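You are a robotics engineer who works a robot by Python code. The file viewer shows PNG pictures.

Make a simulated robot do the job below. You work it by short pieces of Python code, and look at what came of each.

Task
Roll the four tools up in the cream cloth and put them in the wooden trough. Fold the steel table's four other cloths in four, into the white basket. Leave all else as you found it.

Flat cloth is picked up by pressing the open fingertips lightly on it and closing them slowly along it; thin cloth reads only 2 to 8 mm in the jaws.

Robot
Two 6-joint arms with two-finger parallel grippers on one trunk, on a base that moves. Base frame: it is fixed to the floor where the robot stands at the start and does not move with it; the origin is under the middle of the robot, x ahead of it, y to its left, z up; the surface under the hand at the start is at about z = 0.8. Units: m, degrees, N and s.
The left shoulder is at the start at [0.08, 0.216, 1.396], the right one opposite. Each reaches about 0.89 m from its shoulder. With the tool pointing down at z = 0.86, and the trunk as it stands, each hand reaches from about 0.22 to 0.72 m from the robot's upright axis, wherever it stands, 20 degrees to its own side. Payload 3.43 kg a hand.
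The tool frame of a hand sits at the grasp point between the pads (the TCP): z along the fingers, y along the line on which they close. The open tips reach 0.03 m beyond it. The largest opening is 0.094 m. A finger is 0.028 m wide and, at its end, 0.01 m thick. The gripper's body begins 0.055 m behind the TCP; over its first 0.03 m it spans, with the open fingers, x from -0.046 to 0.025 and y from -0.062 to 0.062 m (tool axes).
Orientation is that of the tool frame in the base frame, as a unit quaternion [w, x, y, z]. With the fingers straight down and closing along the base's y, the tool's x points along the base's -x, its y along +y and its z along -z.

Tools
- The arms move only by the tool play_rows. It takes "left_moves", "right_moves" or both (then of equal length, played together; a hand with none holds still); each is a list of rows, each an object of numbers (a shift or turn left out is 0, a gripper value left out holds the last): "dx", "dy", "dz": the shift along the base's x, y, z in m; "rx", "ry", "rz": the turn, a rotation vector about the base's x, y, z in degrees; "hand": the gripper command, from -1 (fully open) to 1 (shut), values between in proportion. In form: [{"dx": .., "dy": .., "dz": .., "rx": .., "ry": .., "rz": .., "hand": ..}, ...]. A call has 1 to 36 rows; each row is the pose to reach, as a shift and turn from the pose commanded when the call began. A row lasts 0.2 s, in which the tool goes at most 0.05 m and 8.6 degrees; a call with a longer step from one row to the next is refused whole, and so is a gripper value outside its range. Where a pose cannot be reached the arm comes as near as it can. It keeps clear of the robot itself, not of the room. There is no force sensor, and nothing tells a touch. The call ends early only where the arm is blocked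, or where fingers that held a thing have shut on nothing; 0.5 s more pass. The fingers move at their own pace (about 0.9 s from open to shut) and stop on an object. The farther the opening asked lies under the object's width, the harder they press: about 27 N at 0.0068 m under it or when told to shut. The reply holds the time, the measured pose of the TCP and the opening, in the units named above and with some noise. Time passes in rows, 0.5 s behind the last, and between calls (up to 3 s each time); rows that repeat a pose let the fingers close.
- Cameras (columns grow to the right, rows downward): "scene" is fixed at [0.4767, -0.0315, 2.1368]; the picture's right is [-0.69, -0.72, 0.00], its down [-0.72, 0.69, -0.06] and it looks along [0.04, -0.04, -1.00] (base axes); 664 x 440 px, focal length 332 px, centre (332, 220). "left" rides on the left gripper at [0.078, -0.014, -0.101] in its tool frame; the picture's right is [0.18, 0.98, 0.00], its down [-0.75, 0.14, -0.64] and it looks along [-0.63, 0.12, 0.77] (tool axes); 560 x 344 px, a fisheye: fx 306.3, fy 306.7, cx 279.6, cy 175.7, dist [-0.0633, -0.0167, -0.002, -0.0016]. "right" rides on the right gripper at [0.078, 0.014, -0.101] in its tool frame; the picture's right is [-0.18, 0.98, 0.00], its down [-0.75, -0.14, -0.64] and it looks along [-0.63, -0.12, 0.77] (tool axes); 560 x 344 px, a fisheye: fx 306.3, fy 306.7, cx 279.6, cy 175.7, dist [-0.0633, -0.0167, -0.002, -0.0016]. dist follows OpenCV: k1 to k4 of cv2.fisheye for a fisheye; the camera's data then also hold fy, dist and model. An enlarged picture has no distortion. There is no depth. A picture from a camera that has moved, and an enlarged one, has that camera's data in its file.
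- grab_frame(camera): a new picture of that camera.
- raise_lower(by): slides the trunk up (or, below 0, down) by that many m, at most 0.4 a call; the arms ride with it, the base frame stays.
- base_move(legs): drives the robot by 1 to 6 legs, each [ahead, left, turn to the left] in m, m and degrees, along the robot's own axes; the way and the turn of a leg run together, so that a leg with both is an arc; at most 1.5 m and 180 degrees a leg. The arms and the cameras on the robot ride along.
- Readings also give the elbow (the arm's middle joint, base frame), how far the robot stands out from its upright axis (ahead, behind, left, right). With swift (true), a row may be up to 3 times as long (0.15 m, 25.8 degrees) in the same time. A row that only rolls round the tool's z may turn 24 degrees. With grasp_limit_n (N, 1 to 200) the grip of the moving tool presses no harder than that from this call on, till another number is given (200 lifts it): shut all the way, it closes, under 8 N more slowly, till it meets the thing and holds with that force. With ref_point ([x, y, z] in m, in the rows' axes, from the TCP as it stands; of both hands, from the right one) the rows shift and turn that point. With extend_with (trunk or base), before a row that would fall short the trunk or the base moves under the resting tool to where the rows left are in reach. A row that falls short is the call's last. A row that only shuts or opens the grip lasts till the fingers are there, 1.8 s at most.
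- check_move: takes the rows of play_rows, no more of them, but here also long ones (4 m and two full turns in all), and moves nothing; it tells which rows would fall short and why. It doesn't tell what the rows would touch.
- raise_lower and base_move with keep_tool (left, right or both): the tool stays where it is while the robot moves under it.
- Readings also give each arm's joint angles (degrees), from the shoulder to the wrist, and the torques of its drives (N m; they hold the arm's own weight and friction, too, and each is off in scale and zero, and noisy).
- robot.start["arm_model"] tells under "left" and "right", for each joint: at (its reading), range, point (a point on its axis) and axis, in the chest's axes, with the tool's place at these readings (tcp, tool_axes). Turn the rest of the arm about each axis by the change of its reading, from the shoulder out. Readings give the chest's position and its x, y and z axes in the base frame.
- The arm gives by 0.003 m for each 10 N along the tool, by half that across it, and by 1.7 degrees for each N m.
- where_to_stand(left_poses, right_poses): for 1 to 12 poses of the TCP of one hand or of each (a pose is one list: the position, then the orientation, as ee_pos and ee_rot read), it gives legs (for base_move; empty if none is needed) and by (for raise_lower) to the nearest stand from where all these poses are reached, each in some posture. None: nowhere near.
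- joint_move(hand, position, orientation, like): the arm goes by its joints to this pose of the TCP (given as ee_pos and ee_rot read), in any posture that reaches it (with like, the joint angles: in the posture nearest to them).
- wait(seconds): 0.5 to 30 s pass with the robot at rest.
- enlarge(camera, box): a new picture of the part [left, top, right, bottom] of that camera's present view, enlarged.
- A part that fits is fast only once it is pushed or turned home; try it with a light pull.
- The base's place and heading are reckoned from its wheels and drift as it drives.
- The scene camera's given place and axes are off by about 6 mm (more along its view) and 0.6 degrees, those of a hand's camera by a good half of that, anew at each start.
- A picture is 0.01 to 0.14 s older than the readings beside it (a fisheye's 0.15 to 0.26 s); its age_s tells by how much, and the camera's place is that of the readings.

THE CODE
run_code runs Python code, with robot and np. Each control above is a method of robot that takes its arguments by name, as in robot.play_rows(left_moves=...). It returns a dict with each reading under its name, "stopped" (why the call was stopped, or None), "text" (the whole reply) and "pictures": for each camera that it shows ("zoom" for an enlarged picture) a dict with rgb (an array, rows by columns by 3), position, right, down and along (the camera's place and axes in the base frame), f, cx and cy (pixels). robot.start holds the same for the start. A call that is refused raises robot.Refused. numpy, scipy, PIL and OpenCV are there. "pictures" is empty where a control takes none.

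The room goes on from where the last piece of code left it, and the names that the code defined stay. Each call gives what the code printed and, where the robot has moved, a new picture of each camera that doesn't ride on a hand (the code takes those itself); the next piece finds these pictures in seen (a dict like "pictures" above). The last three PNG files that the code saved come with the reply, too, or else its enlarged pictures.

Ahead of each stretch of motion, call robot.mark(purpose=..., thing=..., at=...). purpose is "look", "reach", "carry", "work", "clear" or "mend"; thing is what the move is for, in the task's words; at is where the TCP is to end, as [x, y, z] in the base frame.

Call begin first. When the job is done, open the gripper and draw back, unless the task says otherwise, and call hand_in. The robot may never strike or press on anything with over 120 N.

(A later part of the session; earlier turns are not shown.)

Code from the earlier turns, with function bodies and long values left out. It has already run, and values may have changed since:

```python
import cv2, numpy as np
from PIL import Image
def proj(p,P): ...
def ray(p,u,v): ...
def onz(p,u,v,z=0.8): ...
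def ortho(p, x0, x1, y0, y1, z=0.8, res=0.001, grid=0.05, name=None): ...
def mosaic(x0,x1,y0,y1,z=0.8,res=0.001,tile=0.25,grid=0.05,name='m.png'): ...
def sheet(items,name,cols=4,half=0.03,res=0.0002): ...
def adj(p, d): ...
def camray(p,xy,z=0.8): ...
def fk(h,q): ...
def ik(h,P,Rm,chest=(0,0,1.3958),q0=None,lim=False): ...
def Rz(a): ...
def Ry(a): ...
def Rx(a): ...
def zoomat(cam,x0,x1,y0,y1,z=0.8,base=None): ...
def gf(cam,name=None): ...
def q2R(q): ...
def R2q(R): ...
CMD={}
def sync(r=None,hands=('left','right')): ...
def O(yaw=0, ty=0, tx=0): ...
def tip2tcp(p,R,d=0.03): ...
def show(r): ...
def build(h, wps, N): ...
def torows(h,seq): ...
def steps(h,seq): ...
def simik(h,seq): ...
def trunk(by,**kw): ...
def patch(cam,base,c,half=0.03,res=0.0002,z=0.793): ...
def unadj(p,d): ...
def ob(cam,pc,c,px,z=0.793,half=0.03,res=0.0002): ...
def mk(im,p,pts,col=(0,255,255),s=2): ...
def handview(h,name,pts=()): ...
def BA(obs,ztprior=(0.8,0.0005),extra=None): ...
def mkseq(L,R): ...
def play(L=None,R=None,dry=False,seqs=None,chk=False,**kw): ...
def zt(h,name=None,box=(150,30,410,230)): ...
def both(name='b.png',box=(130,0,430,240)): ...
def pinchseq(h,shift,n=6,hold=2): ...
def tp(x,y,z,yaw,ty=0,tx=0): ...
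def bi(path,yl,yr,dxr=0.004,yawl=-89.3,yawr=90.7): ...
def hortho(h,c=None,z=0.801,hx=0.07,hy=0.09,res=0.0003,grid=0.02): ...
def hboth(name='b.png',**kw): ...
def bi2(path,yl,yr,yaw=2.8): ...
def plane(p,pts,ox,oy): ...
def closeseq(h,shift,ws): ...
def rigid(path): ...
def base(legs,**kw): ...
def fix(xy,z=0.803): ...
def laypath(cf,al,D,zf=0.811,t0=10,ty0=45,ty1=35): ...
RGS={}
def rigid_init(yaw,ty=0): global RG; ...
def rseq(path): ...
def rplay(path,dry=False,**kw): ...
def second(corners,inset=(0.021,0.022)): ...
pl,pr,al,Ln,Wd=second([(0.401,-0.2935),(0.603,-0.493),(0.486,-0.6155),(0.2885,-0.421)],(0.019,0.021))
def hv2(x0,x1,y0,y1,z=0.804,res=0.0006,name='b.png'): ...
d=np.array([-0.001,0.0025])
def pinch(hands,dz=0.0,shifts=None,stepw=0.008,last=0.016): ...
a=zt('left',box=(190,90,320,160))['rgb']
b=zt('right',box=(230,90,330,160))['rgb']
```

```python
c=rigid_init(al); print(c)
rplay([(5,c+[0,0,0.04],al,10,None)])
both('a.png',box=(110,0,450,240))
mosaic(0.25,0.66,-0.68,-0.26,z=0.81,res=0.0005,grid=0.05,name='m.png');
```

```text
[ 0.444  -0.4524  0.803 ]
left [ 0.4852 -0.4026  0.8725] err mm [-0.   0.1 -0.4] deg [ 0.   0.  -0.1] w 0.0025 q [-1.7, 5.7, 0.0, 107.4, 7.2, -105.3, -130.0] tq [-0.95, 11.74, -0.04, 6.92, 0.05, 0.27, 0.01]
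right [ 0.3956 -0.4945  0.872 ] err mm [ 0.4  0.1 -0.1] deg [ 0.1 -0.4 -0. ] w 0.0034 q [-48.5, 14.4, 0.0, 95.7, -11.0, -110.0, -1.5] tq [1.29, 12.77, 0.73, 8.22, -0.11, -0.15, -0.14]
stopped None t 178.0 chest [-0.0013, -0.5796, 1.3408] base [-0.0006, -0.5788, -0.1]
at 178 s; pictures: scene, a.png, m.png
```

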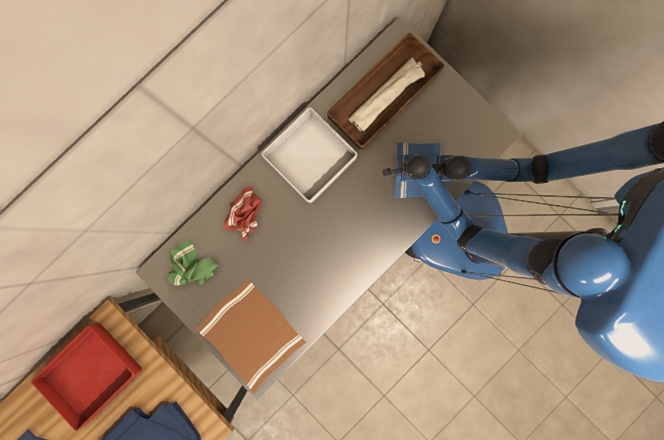

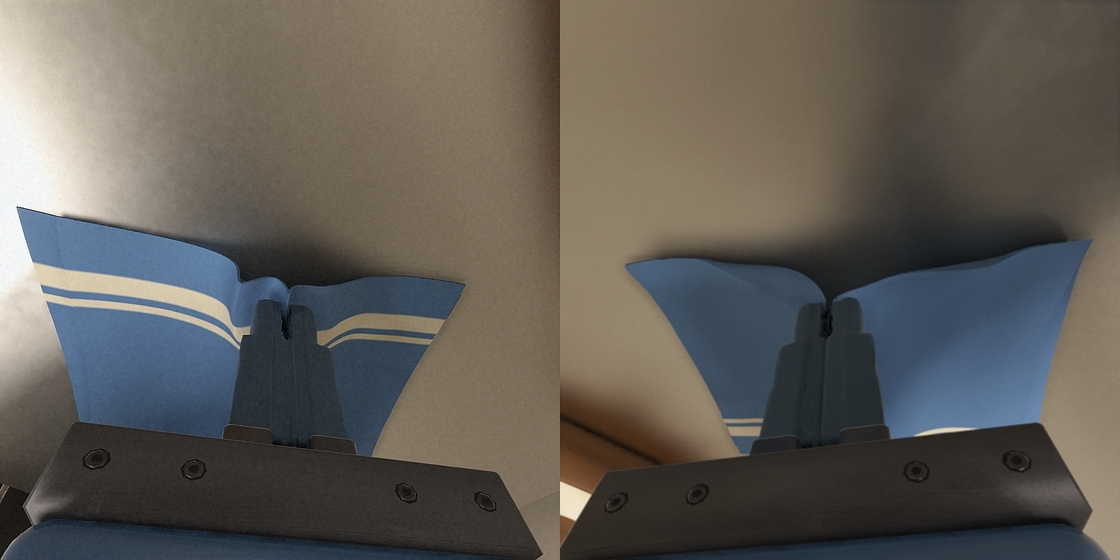

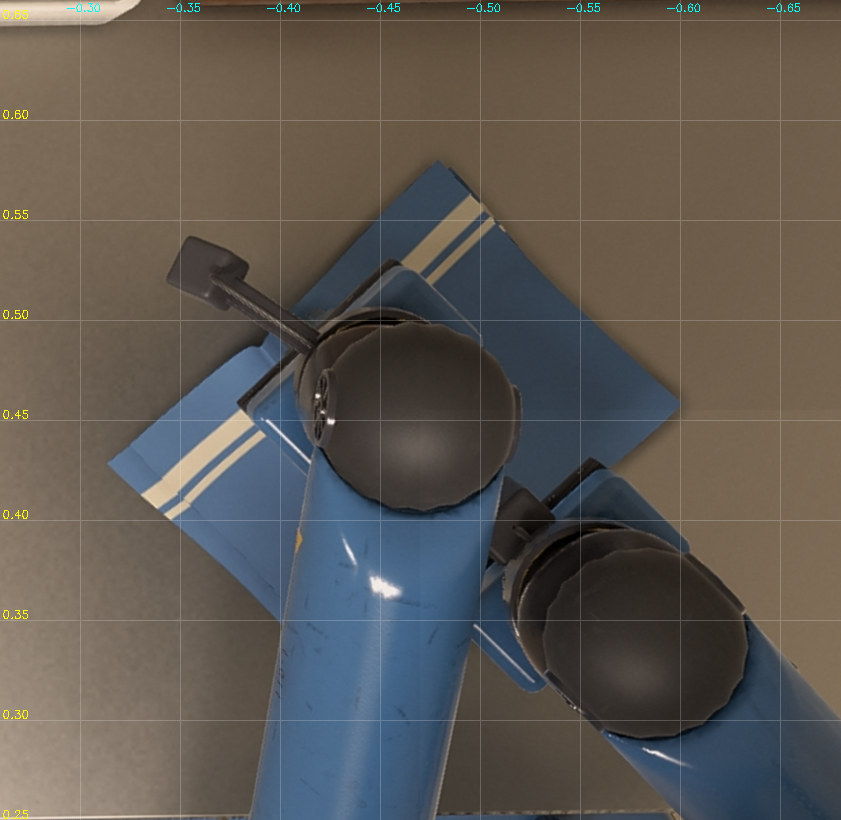

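```python
rplay([(6,c+[0.01,0,0.09],al+8,26,None)])
both('a.png',box=(110,0,450,240))
```

```text
left [ 0.4814 -0.393   0.9202] err mm [ 0.  -0.3 -0.2] deg [ 0.1 -0.1 -0.1] w 0.0025 q [4.6, -0.3, 0.0, 120.1, 16.9, -98.8, -125.0] tq [-0.24, 9.25, -0.31, 6.94, 0.31, 0.52, -0.08]
right [ 0.4051 -0.4956  0.9194] err mm [-0.2  0.8  0. ] deg [-0.2 -0.2  0.1] w 0.0033 q [-54.6, 15.5, 0.0, 99.7, -28.8, -112.7, -11.6] tq [0.96, 12.49, 0.22, 7.28, -0.5, 0.07, -0.08]
stopped None t 179.5 chest [-0.0014, -0.5796, 1.3408] base [-0.0006, -0.5788, -0.1]
at 180 s; pictures: scene, a.png
```

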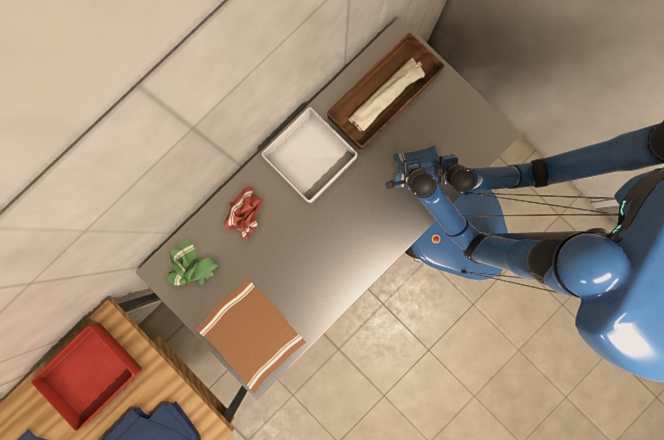

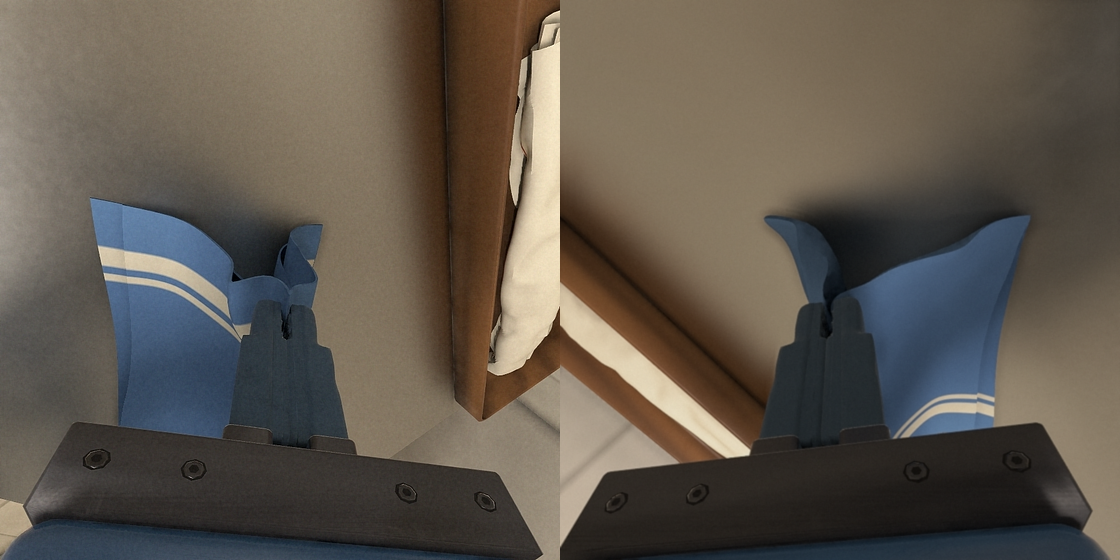

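```python
robot.mark(purpose='carry',thing='blue cloth, folded in four, into the white basket',at=[0.72,-0.122,0.845])
path=[(4,[0.46,-0.46,0.94],al+18,36,None),(12,[0.51,-0.52,0.975],0,43,None)]
rplay(path,dry=True); rplay(path)
both('a.png',box=(110,0,450,240))
mosaic(0.6,0.97,-0.36,0.0,z=0.858,res=0.0005,grid=0.05,name='m.png');
```

```text
left n 12 step 0.015 4.7 ikerr 0.00 qmin [ -18.   -7.    0.  121.  -13.  -98. -124.] qmax [  6.  -1.   0. 134.  19. -86. -76.]
right n 12 step 0.019 4.7 ikerr 0.00 qmin [ -56.    5.    0.  101.  -39. -113.  -61.] qmax [-38.  15.   0. 122. -25. -91. -13.]
left [ 0.49   -0.4558  0.9965] err mm [ 0.5 -0.1 -0.9] deg [-0.2 -0.2  0.1] w 0.0025 q [-18.5, -3.9, 0.0, 132.4, -12.8, -86.5, -75.3] tq [0.02, 7.54, -0.17, 7.11, -0.19, 0.88, -0.04]
right [ 0.4897 -0.5843  0.9957] err mm [ 0.3 -0.  -0.6] deg [ 0.2 -0.   0. ] w 0.0032 q [-38.1, 5.0, 0.0, 122.2, -24.7, -90.5, -60.6] tq [0.83, 9.75, 0.8, 8.11, -0.48, 0.7, -0.1]
stopped None t 182.4 chest [-0.0012, -0.5796, 1.3408] base [-0.0006, -0.5788, -0.1]
at 183 s; pictures: scene, a.png, m.png
```

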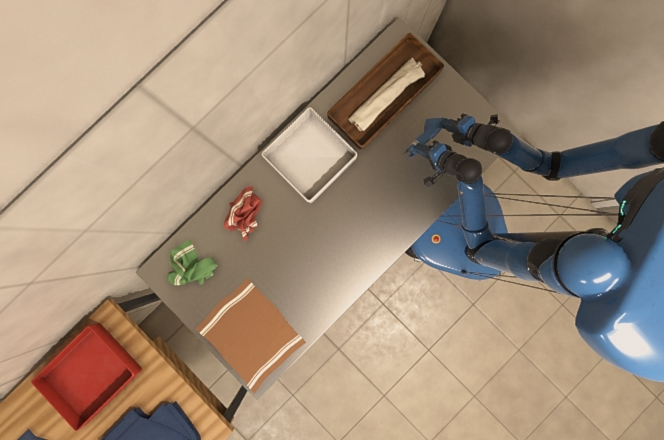

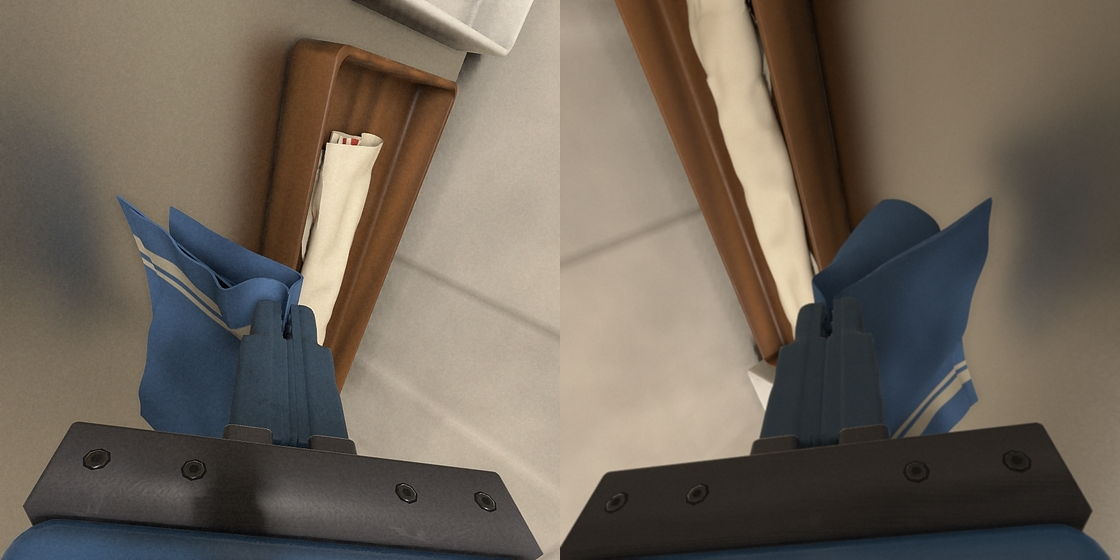

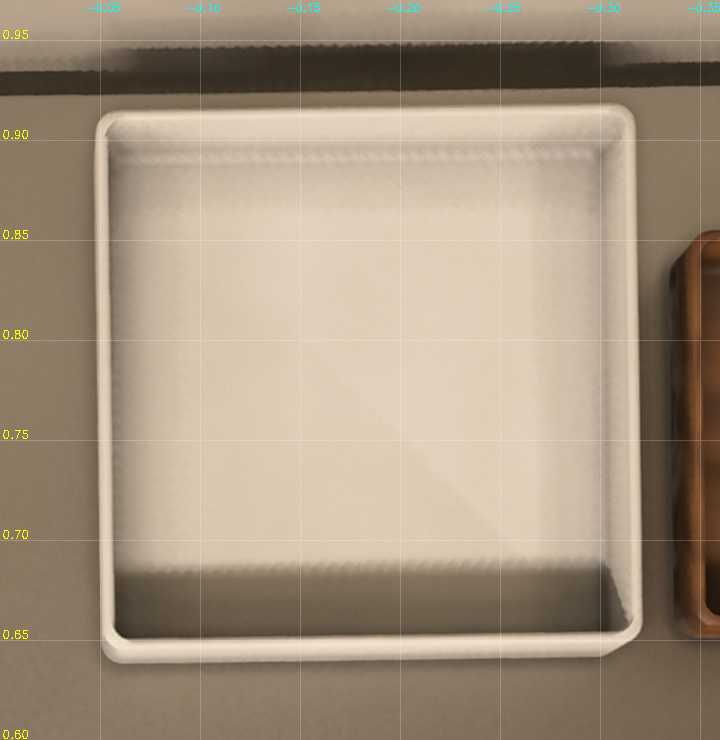

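```python
base([[0,0.36,0]])
c=rigid_init(0,43); print(c)
def basketpath(yb,xf,zf,D,al=0.7,ty1=25):
    zb=zf-0.011
    return [(6,[0.62,yb,1.0],al,46,None),(13,[0.83,yb,1.0],al,49,None),(17,[xf+D+0.006,yb,zb+D+0.024],al,48,None),(18,[xf+D+0.004,yb,zb+D+0.018],al,48,None),
            (22,[xf+0.66*D,yb,zb+0.76*D],al,42,None),(26,[xf+0.28*D,yb,zb+0.34*D+0.003],al,32,None),(30,[xf,yb,zf],al,ty1,None)]
path=basketpath(-0.184,0.735,0.82,0.122)
rplay(path,dry=True)
```

```text
left [ 0.4908 -0.0937  0.9962] err mm [0. 0. 0.] deg [0. 0. 0.] w 0.0025 q [-18.4, -4.0, 0.0, 132.4, -12.6, -86.4, -75.4] tq [-0.86, 8.19, -0.25, 6.96, -0.31, 0.78, 0.01]
right [ 0.4914 -0.2223  0.9957] err mm [0. 0. 0.] deg [0. 0. 0.] w 0.0032 q [-38.2, 5.0, 0.0, 122.1, -24.8, -90.6, -60.5] tq [1.46, 9.68, 0.41, 7.36, -0.42, 0.64, -0.12]
stopped None t 185.1 chest [0.0007, -0.2206, 1.3408] base [0.0003, -0.2253, 0.3]
[ 0.5117 -0.1579  0.9741]
left n 30 step 0.036 2.7 ikerr 0.00 qmin [-19.  -3.   0.  44. -14. -87. -76.] qmax [-11.  49.   0. 132.  -6. -45. -73.]
right n 30 step 0.036 2.7 ikerr 0.00 qmin [-37.   5.   0.  30. -25. -90. -71.] qmax [-17.  56.   0. 122.  -8. -40. -61.]
at 185 s; pictures: scene
```

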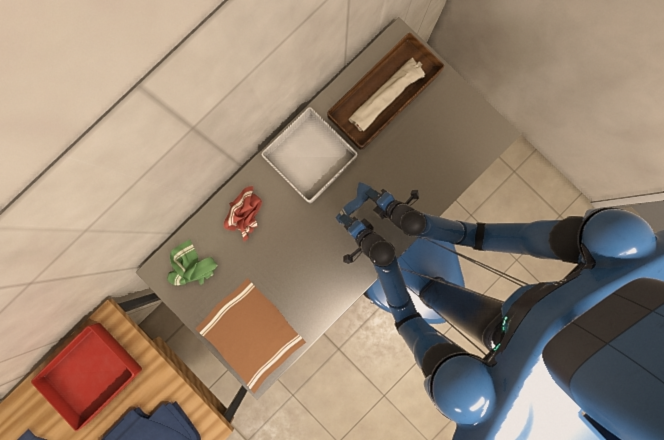

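```python
rplay([(6,[0.62,-0.18,1.0],0.7,46,None),(14,[0.845,-0.184,0.995],0.7,49,None)])
hv2(0.6,0.97,-0.36,0.0,z=0.858,res=0.0006)
both('a.png',box=(60,0,500,260))
```

```text
left [ 0.8218 -0.1225  1.0152] err mm [ 0.7 -2.4  0.5] deg [ 0.2 -0.1  0. ] w 0.0025 q [-11.5, 44.4, 0.0, 59.5, -11.4, -55.5, -75.3] tq [-0.68, 22.43, -0.38, 8.24, -0.25, 0.81, -0.01]
right [ 0.8233 -0.2507  1.0148] err mm [-0.  -2.1  0.5] deg [ 0.4 -0.1 -0.2] w 0.0032 q [-17.4, 48.5, 0.0, 51.7, -15.6, -53.1, -69.2] tq [0.57, 23.19, 0.81, 9.35, -0.38, 0.64, -0.14]
stopped None t 188.6 chest [0.0008, -0.224, 1.3408] base [0.0003, -0.2255, 0.3]
at 190 s; pictures: scene, b.png, a.png
```

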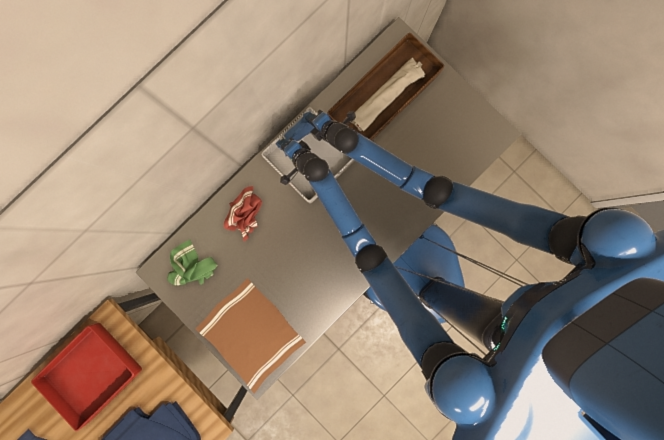

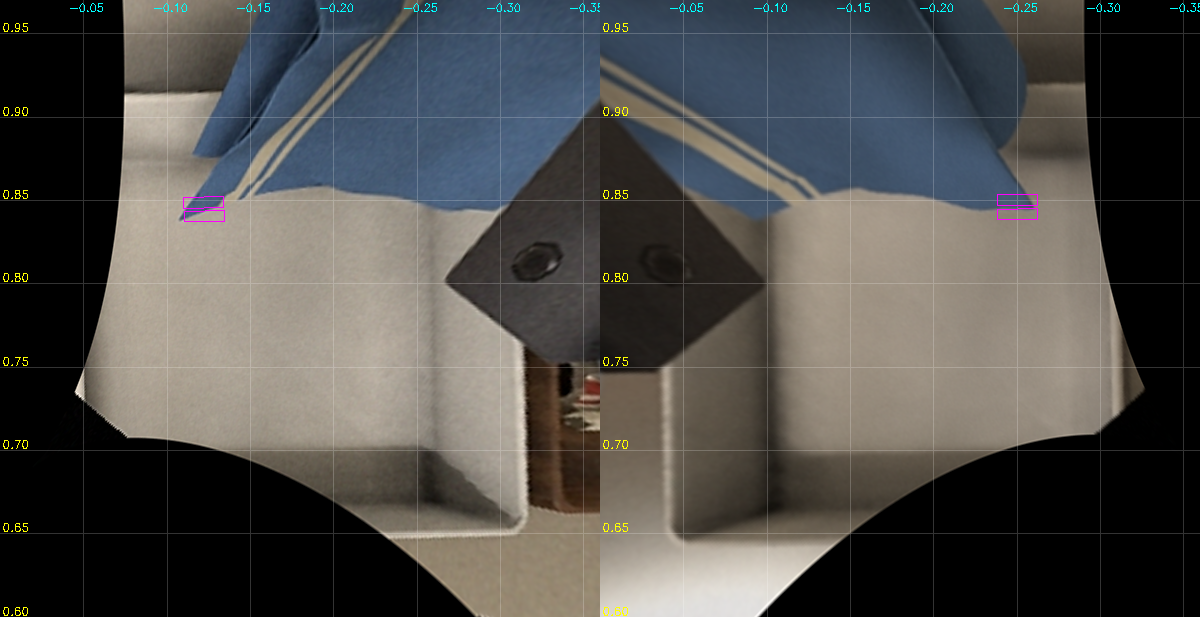

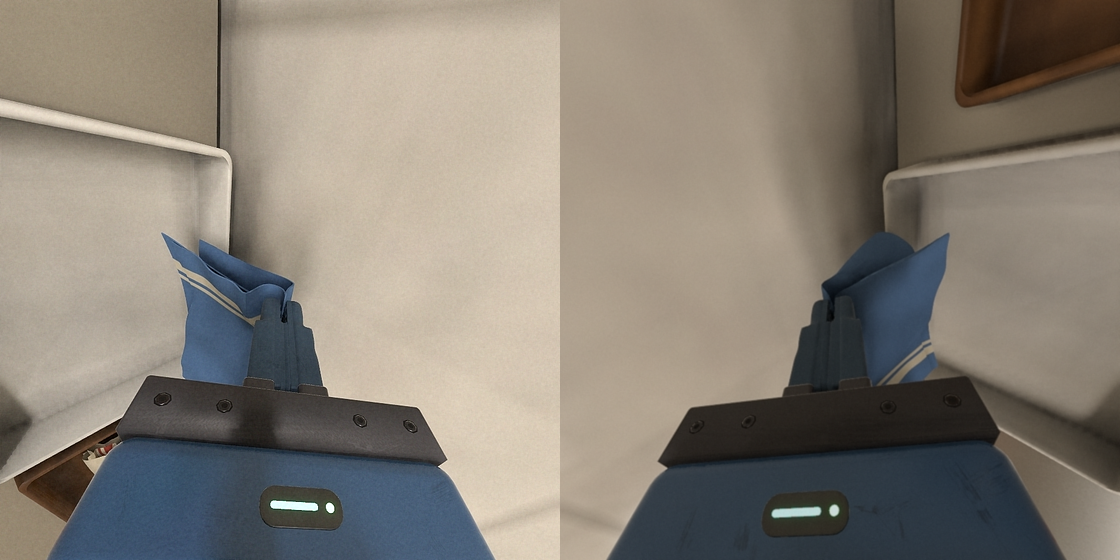

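```python
yb=-0.178
path=[(4,[0.856,yb,0.958],0.7,48,None),(7,[0.836,yb,0.93],0.7,45,None),(11,[0.80,yb,0.893],0.7,39,None),(15,[0.766,yb,0.855],0.7,31,None),(19,[0.735,yb,0.82],0.7,25,None)]
rplay(path,dry=True); rplay(path)
both('a.png',box=(60,0,500,260))
mosaic(0.6,0.97,-0.36,0.0,z=0.812,res=0.0005,grid=0.05,name='m.png');
```

```text
left n 19 step 0.014 2.1 ikerr 0.00 qmin [-11.  37.   0.  48. -11. -65. -77.] qmax [-10.  47.   0.  59.  -6. -48. -75.]
right n 19 step 0.014 2.1 ikerr 0.00 qmin [-19.  44.   0.  34. -18. -60. -69.] qmax [-18.  54.   0.  49.  -9. -43. -65.]
left [ 0.7208 -0.1163  0.8478] err mm [-0.3 -2.4  0.4] deg [ 0.  -0.3 -0. ] w 0.0025 q [-11.4, 36.4, 0.0, 53.3, -5.9, -64.5, -76.2] tq [-0.81, 20.57, -0.44, 7.55, -0.23, 0.45, 0.01]
right [ 0.7232 -0.2447  0.8471] err mm [ 0.1 -2.2  0.3] deg [ 0.2 -0.  -0.1] w 0.0029 q [-19.0, 43.2, 0.0, 41.0, -8.6, -60.3, -68.9] tq [1.3, 20.8, 1.02, 8.67, -0.21, 0.27, -0.12]
stopped None t 193.8 chest [0.0007, -0.2239, 1.3408] base [0.0003, -0.2255, 0.3]
at 194 s; pictures: scene, a.png, m.png
```

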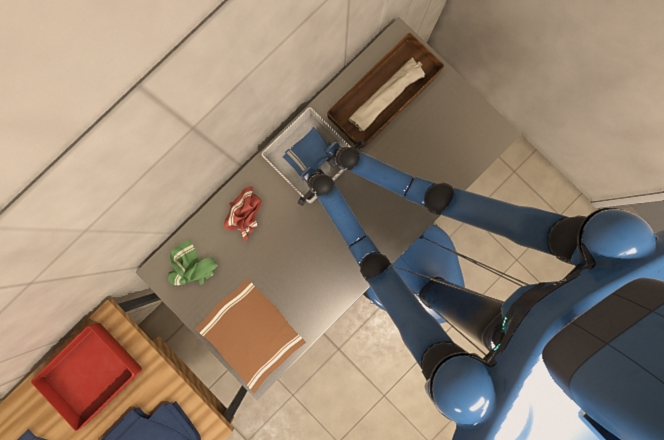

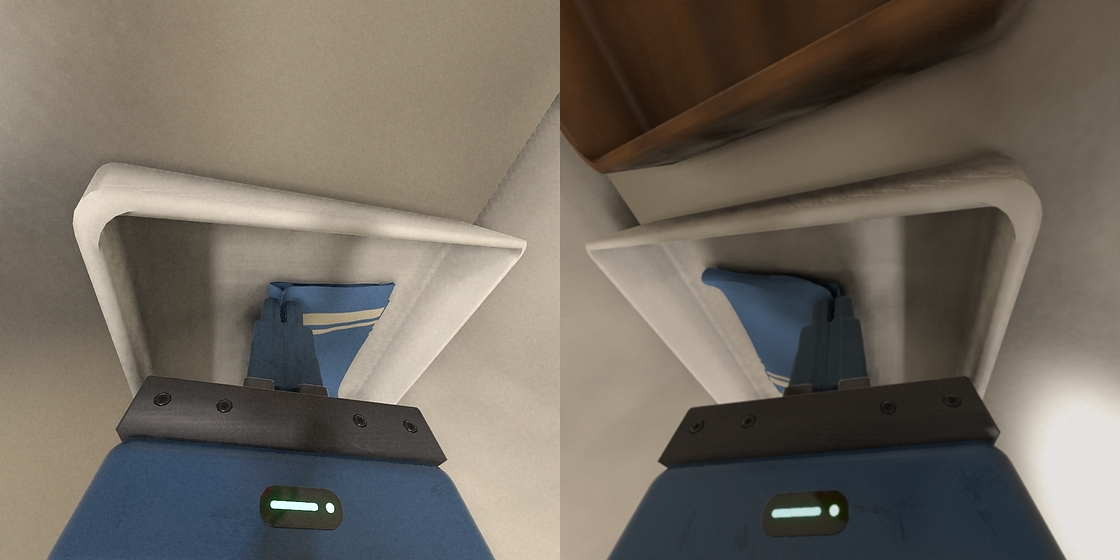

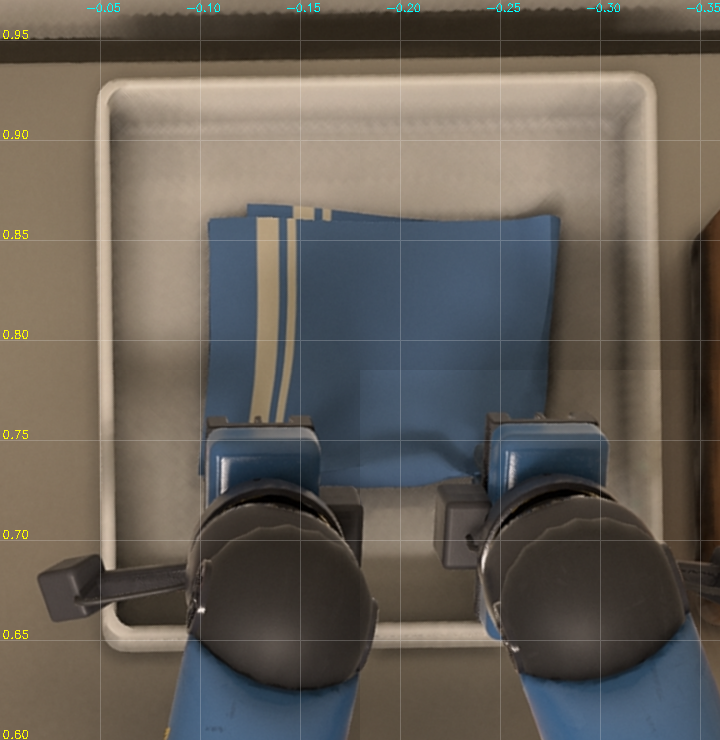

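```python
robot.mark(purpose='clear',thing='blue cloth in the basket',at=[0.52,-0.10,0.92])
cf=RGS['s'][:3].copy()
rplay([(1,cf+[0,0,0.002],0.7,25,0.016),(2,cf+[0,0,0.004],0.7,25,0.016),(5,cf+[-0.018,0,0.024],0.7,24,0.018),(9,cf+[-0.035,0,0.075],0.7,24,0.025),(18,[0.52,-0.222,0.885],0,22,0.045,0.107)])
mosaic(0.6,0.97,-0.36,0.0,z=0.812,res=0.0005,grid=0.05,name='m.png');
mosaic(0.22,0.95,0.0,0.66,z=0.803,res=0.0007,grid=0.05,name='a.png');
```

```text
left [ 0.508  -0.1067  0.9136] err mm [-0.4 -2.4  0.5] deg [ 0.3 -0.2 -0.3] w 0.0454 q [-16.2, 4.6, 0.0, 114.1, -6.5, -96.7, -75.8] tq [-0.28, 11.53, -0.38, 7.04, -0.1, 0.32, -0.08]
right [ 0.5086 -0.3427  0.9126] err mm [-0.2 -2.8  0.2] deg [0.3 0.1 0.2] w 0.0449 q [-15.0, 4.7, 0.0, 114.0, -5.3, -97.2, -76.8] tq [0.83, 9.86, 0.54, 7.94, -0.1, 0.42, -0.09]
stopped None t 197.9 chest [0.0008, -0.2239, 1.3408] base [0.0003, -0.2255, 0.3]
at 198 s; pictures: scene, m.png, a.png
```

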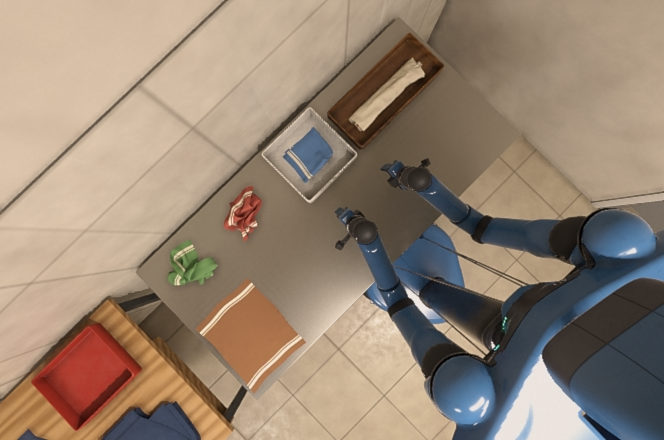

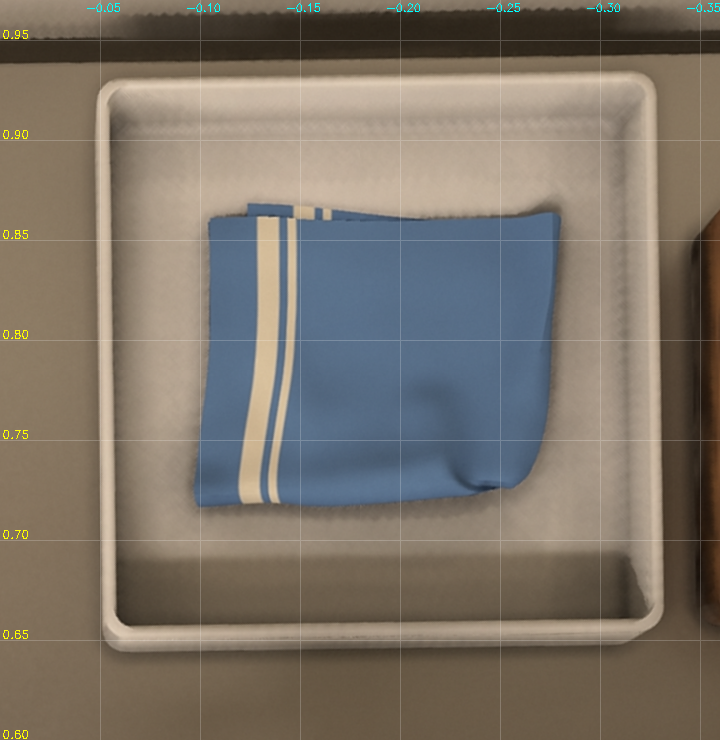

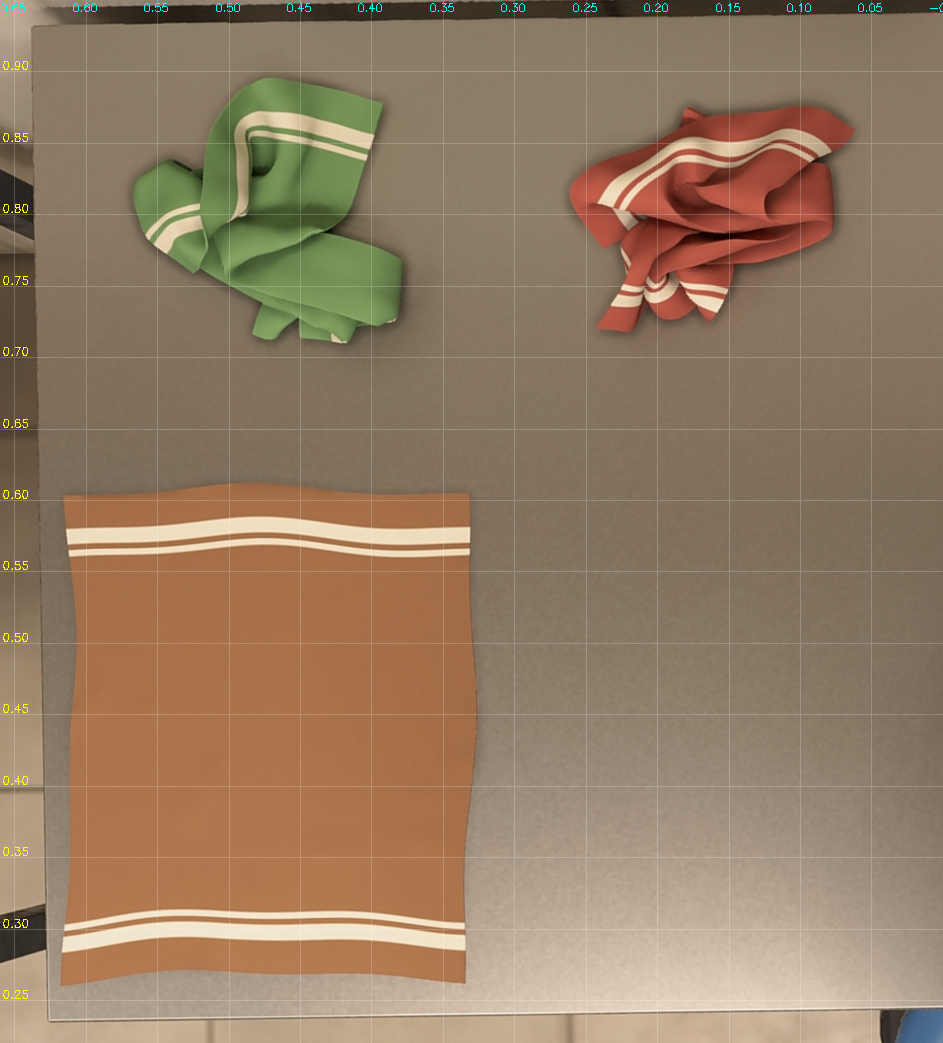

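```python
robot.mark(purpose='reach',thing='brown cloth',at=[0.435,0.587,0.83])
base([[0,0.505,0]])
LW=[(12,[0.435,0.587,0.856],O(-90),0.045)]
RW=[(12,[0.436,0.351,0.856],O(90),0.045)]
play(LW,RW,dry=True); play(LW,RW)
hv2(0.22,0.65,0.29,0.65,z=0.802)
```

```text
left [0.5096 0.3993 0.9131] err mm [0. 0. 0.] deg [0. 0. 0.] w 0.0454 q [-16.1, 4.6, 0.0, 114.0, -6.4, -96.7, -75.8] tq [-1.0, 10.87, -0.22, 7.18, -0.14, 0.42, -0.01]
right [0.5098 0.1637 0.9128] err mm [0. 0. 0.] deg [0. 0. 0.] w 0.0449 q [-15.1, 4.8, 0.0, 113.9, -5.4, -97.2, -76.8] tq [1.65, 10.37, 0.74, 8.25, -0.13, 0.31, -0.1]
stopped None t 200.9 chest [0.002, 0.2842, 1.3408] base [0.0004, 0.2823, 0.0]
left n 12 step 0.026 2.8 ikerr 0.00 qmin [ -16.    2.    0.  108.   -6. -111. -104.] qmax [ 14.   4.   0. 115.   1. -97. -76.]
right n 12 step 0.026 2.7 ikerr 0.00 qmin [ -39.    5.    0.   90.   -6. -107.  -76.] qmax [-16.  17.   0. 114.   0. -97. -51.]
left [0.4354 0.5855 0.8566] err mm [ 0.4 -1.5  0.6] deg [ 0.3 -0.3  0.2] w 0.0454 q [14.0, 2.7, 0.0, 108.7, -0.2, -111.0, -103.9] tq [-0.13, 10.59, -0.16, 6.98, -0.01, 0.0, -0.02]
right [0.4361 0.3492 0.8561] err mm [ 0.1 -1.8  0.1] deg [-0.   0.  -0.2] w 0.0449 q [-38.7, 16.6, 0.0, 90.3, 0.0, -107.0, -51.1] tq [1.61, 13.87, 1.23, 7.89, -0.05, -0.04, -0.16]
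stopped None t 204.4 chest [0.002, 0.2811, 1.3408] base [0.0054, 0.2787, -0.1]
at 204 s; pictures: scene, b.png
```

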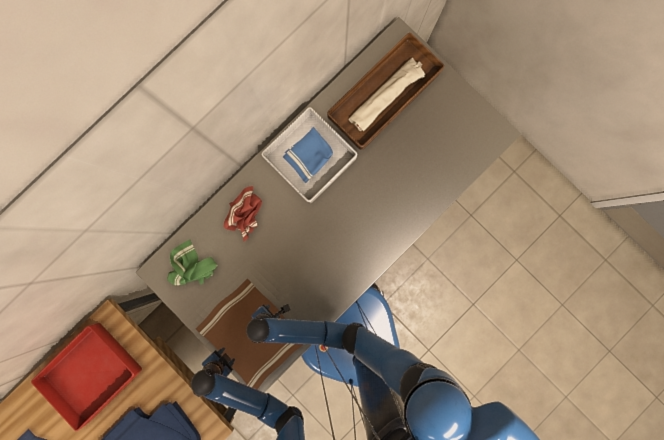

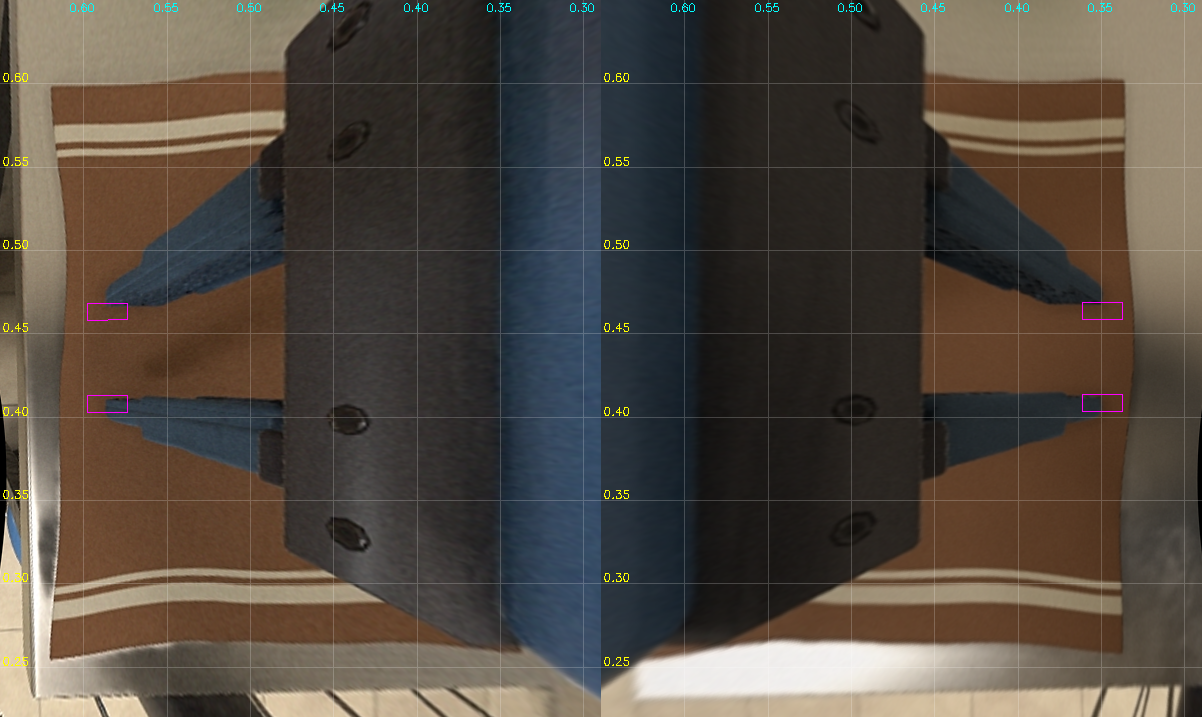

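```python
play([(4,[0.4288,0.5915,0.835],None,None),(6,[0.4288,0.5915,0.8298],None,None)],[(4,[0.430,0.356,0.835],None,None),(6,[0.430,0.356,0.8298],None,None)])
robot.mark(purpose='work',thing='brown cloth: fold in half',at=[0.43,0.59,0.83])
r=pinch(('left','right'))
both('a.png',box=(130,0,430,240))
```

```text
left [0.4286 0.5901 0.8317] err mm [-0.2 -1.4  1.9] deg [ 0.2 -0.4  0.2] w 0.0454 q [14.9, 1.1, 0.0, 105.9, -0.2, -106.5, -104.8] tq [-0.9, 8.59, -0.03, 5.59, -0.05, 0.01, -0.04]
right [0.4298 0.3541 0.8317] err mm [-0.2 -1.9  1.9] deg [-0.2  0.  -0.2] w 0.0449 q [-39.7, 15.9, 0.0, 86.9, 0.0, -102.8, -50.1] tq [1.16, 12.13, 1.18, 5.91, -0.04, 0.2, -0.13]
stopped None t 205.9 chest [0.0011, 0.2808, 1.341] base [0.0054, 0.2787, -0.1]
left [0.4288 0.5899 0.8316] err mm [ 0.  -1.6  1.8] deg [0.2 0.  0.2] w 0.0024 q [14.9, 1.3, 0.0, 105.7, -0.2, -106.9, -104.8] tq [-0.38, 8.56, -0.04, 6.26, -0.12, -0.03, -0.02]
right [0.43   0.354  0.8318] err mm [ 0. -2.  2.] deg [ 0.2  0.  -0.3] w 0.0025 q [-39.6, 15.8, 0.0, 87.0, 0.1, -102.8, -50.1] tq [1.62, 11.79, 0.45, 6.71, -0.15, 0.05, -0.03]
stopped None t 209.1 chest [0.0011, 0.2809, 1.3408] base [0.0054, 0.2787, -0.1]
at 209 s; pictures: scene, a.png
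```

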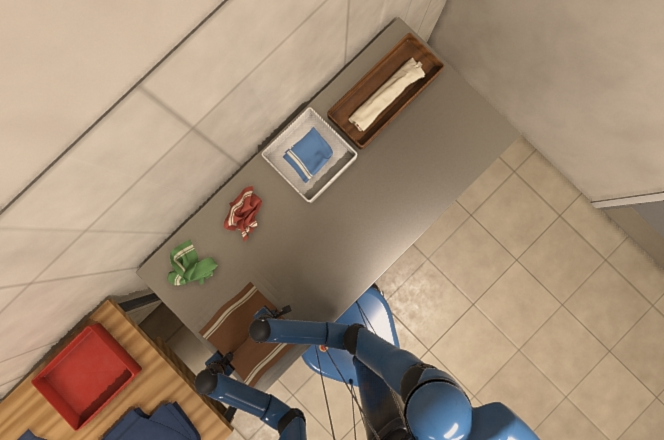

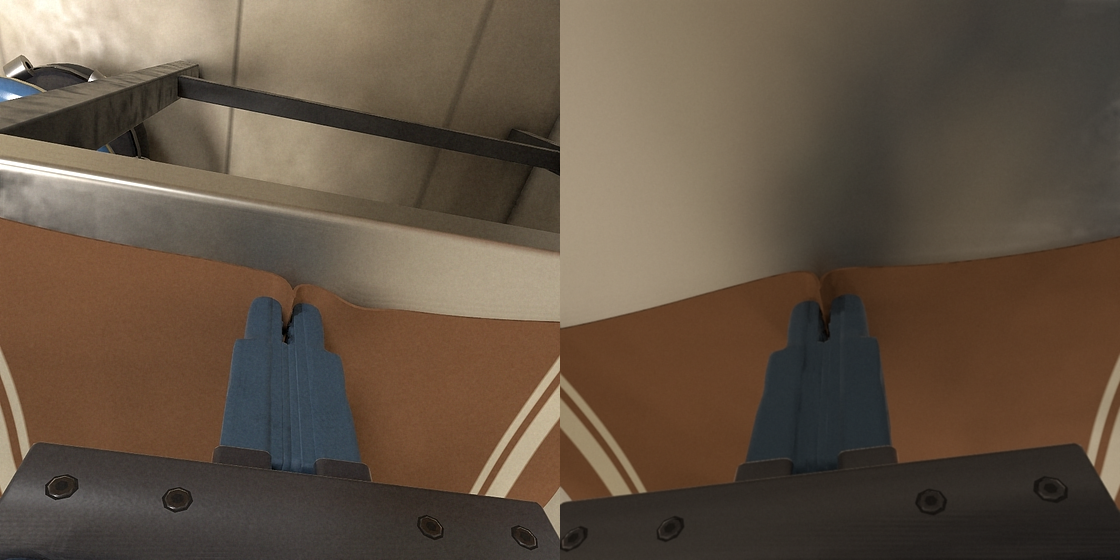

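```python
c=rigid_init(0.0); print(c)
def halfpath(c,cf,al=45,D=0.151,al0=0):
    p=[(4,[c[0]+0.001,c[1],0.835],al0,8,None),(9,[c[0]+0.007,c[1],0.915],al0,28,None),(14,[c[0]+0.02,c[1],0.98],al0+np.sign(al-al0)*3,42,None)]
    q=laypath(cf,al,D,ty0=47,t0=23); q=[q[0],(24,)+q[0][1:]]+[(x[0]+1,)+x[1:] for x in q[1:]]
    return p+q
path=halfpath(c,(0.394,0.354))
rplay(path,dry=True)
```

```text
[0.4294 0.4738 0.7998]
left n 36 step 0.028 6.8 ikerr 0.00 qmin [ -49.  -24.    0.  106.  -43. -107. -108.] qmax [ 23.   1.   0. 144.  14. -82.  -1.]
right n 36 step 0.028 6.8 ikerr 0.00 qmin [ -53.   -5.    0.   87.  -31. -104. -116.] qmax [-20.  18.   0. 121.  15. -70. -48.]
at 209 s; pictures: none, as the robot has not moved
```

```python
rplay(path)
def release(al,ty=35):
    cf=RGS['s'][:3].copy(); u=np.array([np.cos(np.radians(al)),np.sin(np.radians(al)),0])
    rplay([(1,cf+[0,0,0.002],al,ty,0.014),(2,cf+[0,0,0.004],al,ty,0.014),(5,cf-u*0.022+[0,0,0.018],al,ty,0.016),(8,cf-u*0.026+[0,0,0.05],al,ty-5,0.025)])
robot.mark(purpose='clear',thing='brown cloth',at=[0.28,0.41,0.885])
release(45)
mosaic(0.24,0.66,0.2,0.62,z=0.803,res=0.0005,grid=0.05,name='m.png');
```

```text
left [0.2987 0.423  0.8359] err mm [ 0.5 -1.7  0.7] deg [ 0.2 -0.1  0.1] w 0.0024 q [-49.7, -23.9, 0.0, 122.2, -35.6, -99.6, -1.0] tq [-0.69, 1.62, -0.43, 7.12, -0.71, -0.04, -0.03]
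right [0.466  0.2577 0.8366] err mm [ 0.6 -1.2  0.7] deg [0.3 0.1 0. ] w 0.0024 q [-19.7, -5.6, 0.0, 107.2, 15.5, -69.8, -116.3] tq [0.67, 7.69, 0.3, 7.99, 0.24, 0.49, -0.03]
stopped None t 217.3 chest [0.0019, 0.281, 1.3408] base [0.0054, 0.2787, -0.1]
left [0.2815 0.4066 0.8877] err mm [ 0.1 -1.3  1. ] deg [ 0.   0.  -0.2] w 0.0253 q [-52.0, -22.5, 0.0, 132.4, -32.1, -110.7, -4.5] tq [-1.1, 1.29, -0.23, 6.6, -0.7, 0.02, 0.05]
right [0.449  0.2408 0.8881] err mm [ 0.4 -1.3  0.8] deg [ 0.1 -0.  -0.1] w 0.025 q [-19.2, -5.1, 0.0, 117.9, 12.7, -85.4, -113.6] tq [1.04, 7.55, 0.84, 8.49, 0.32, 0.63, -0.12]
stopped None t 219.4 chest [0.0019, 0.281, 1.3408] base [0.0054, 0.2787, -0.1]
at 219 s; pictures: scene, m.png
```

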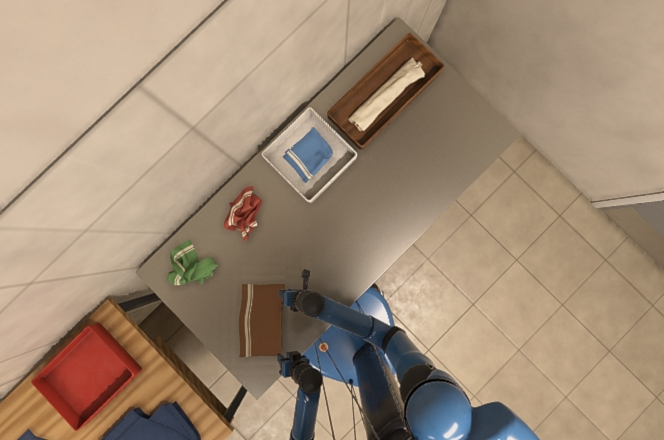

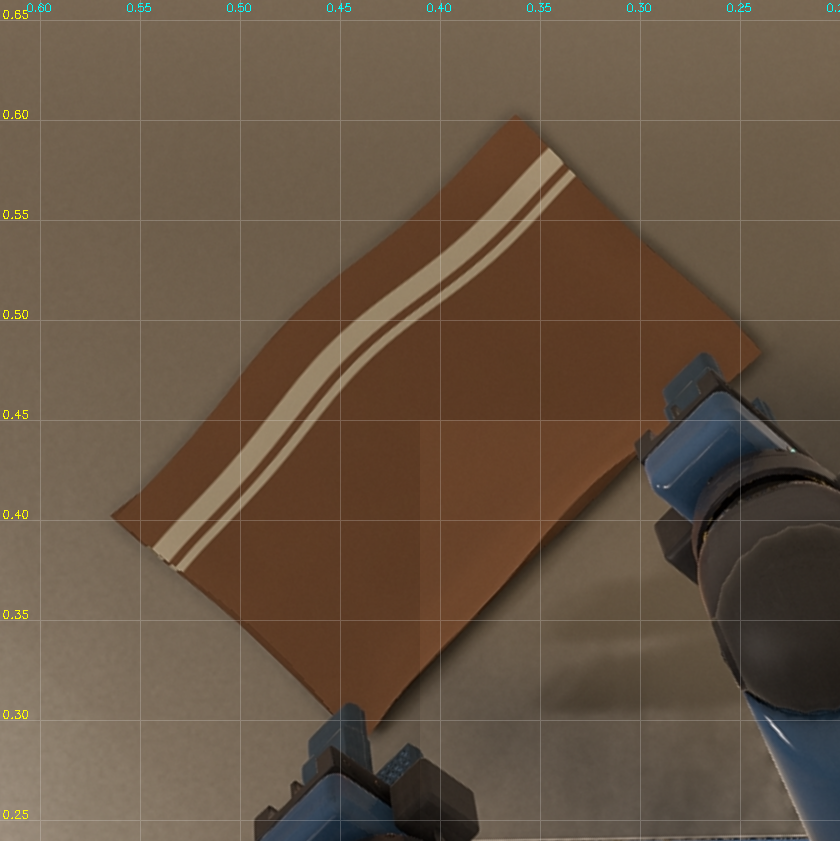

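```python
sync()
OFF=np.array([-0.004,0.003])
pl,pr,al,Ln,Wd=second(np.array([(0.402,0.5645),(0.603,0.362),(0.484,0.2395),(0.289,0.439)])+OFF,(0.021,0.022)); print(pl,pr,al,Ln,Wd)
robot.mark(purpose='reach',thing='brown cloth',at=[*pl,0.8312])
def tosecond(pl,pr,al,dry=False):
    LW=[(8,[pl[0]-0.07,pl[1]+0.018,0.875],O(-90,10),0.04),(16,[*pl,0.856],O(-90+al),0.05)]
    RW=[(8,[pr[0]+0.03,pr[1]-0.078,0.872],O(90,8),0.04),(16,[*pr,0.856],O(90+al),0.05)]
    play(LW,RW,dry=dry)
tosecond(pl,pr,al,True); tosecond(pl,pr,al)
hv2(0.26,0.63,0.21,0.59)
```

```text
[0.4855 0.4495] [0.3962 0.3597] -44.84586329104864 0.28214566522745094 0.16972023140529607
left n 16 step 0.025 8.1 ikerr 0.00 qmin [ -50.  -23.    0.  100.  -31. -110. -128.] qmax [ -5.   9.   0. 133.   1. -99.  -7.]
right n 16 step 0.014 8.2 ikerr 0.00 qmin [ -43.   -5.    0.   95.   -5. -109. -112.] qmax [-20.  13.   0. 118.  12. -86.  -2.]
left [0.4859 0.449  0.856 ] err mm [ 0.4 -0.5  0. ] deg [-0.1 -0.1  0. ] w 0.0504 q [-6.7, 9.2, 0.0, 100.5, 0.0, -109.5, -128.0] tq [-0.44, 11.69, -0.22, 7.39, -0.03, 0.04, 0.03]
right [0.3962 0.3599 0.8553] err mm [ 0.   0.2 -0.7] deg [ 0.2  0.2 -0.1] w 0.049 q [-43.0, 13.0, 0.0, 95.3, 0.3, -108.3, -2.0] tq [0.53, 12.76, 0.28, 8.17, 0.1, -0.06, -0.12]
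stopped None t 223.2 chest [0.002, 0.281, 1.3408] base [0.0054, 0.2787, -0.1]
at 223 s; pictures: scene, b.png
```

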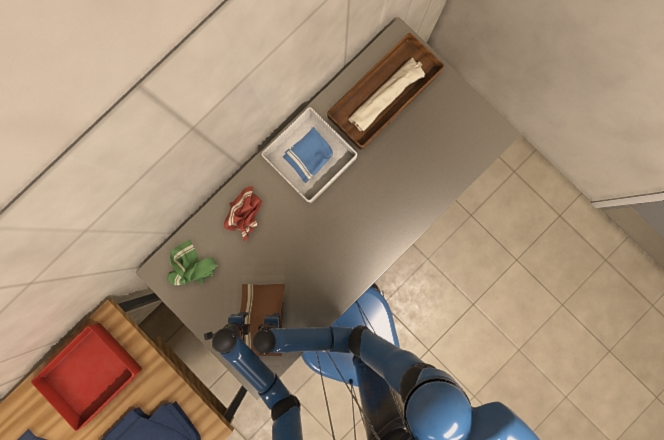

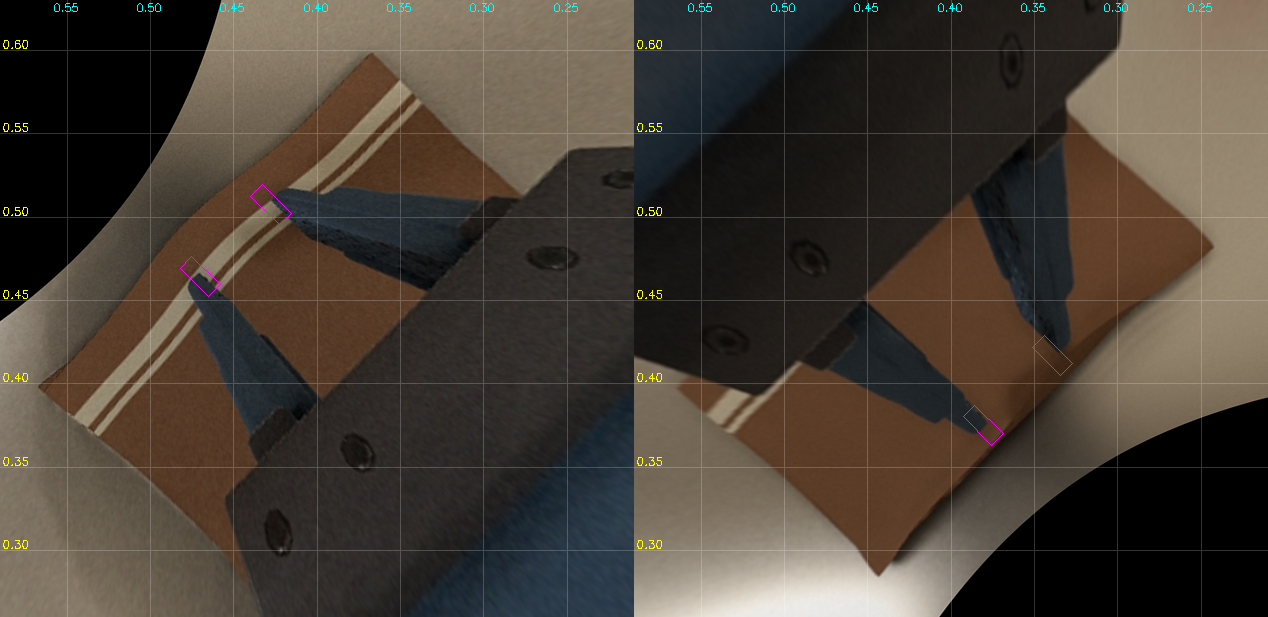

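```python
pl2=pl+[-0.002,0.002]; pr2=pr+[0.003,-0.001]; d=pl2-pr2; al=np.degrees(np.arctan2(d[1],d[0]))-90; print(al,np.linalg.norm(d))
play([(4,[*pl2,0.837],O(-90+al),None),(6,[*pl2,0.831],None,None)],[(4,[*pr2,0.837],O(90+al),None),(6,[*pr2,0.831],None,None)])
robot.mark(purpose='work',thing='brown cloth: fold in four',at=[*pl2,0.831])
pinch(('left','right'))
both('a.png',box=(130,0,430,240))
```

```text
-42.25962667901804 0.12544901858744278
left [0.4839 0.4516 0.8325] err mm [0.4 0.1 1.5] deg [-0.  -0.3 -0.1] w 0.0504 q [-6.4, 8.2, 0.0, 97.4, 0.0, -105.4, -125.9] tq [-1.09, 10.07, -0.24, 5.1, 0.0, 0.08, 0.0]
right [0.3992 0.3588 0.8325] err mm [0.  0.1 1.5] deg [ 0.2  0.2 -0.1] w 0.0489 q [-42.6, 12.7, 0.0, 91.5, 0.3, -104.2, -4.9] tq [0.62, 11.27, 0.88, 6.1, 0.11, -0.09, 0.0]
stopped None t 224.8 chest [0.0011, 0.2808, 1.341] base [0.0054, 0.2787, -0.1]
left [0.4837 0.4511 0.8327] err mm [ 0.2 -0.4  1.7] deg [ 0.  -0.4  0.3] w 0.0043 q [-6.5, 8.1, 0.0, 97.5, -0.1, -105.3, -125.5] tq [-0.46, 9.68, -0.17, 5.18, -0.24, -0.14, 0.03]
right [0.3988 0.3592 0.8324] err mm [-0.4  0.5  1.4] deg [ 0.1 -0.2 -0.2] w 0.0083 q [-42.8, 12.6, 0.0, 91.6, -0.1, -104.1, -4.7] tq [0.82, 10.35, 0.28, 6.02, -0.1, -0.27, -0.11]
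stopped None t 228.6 chest [0.0011, 0.2808, 1.3408] base [0.0054, 0.2787, -0.1]
at 229 s; pictures: scene, a.png
```

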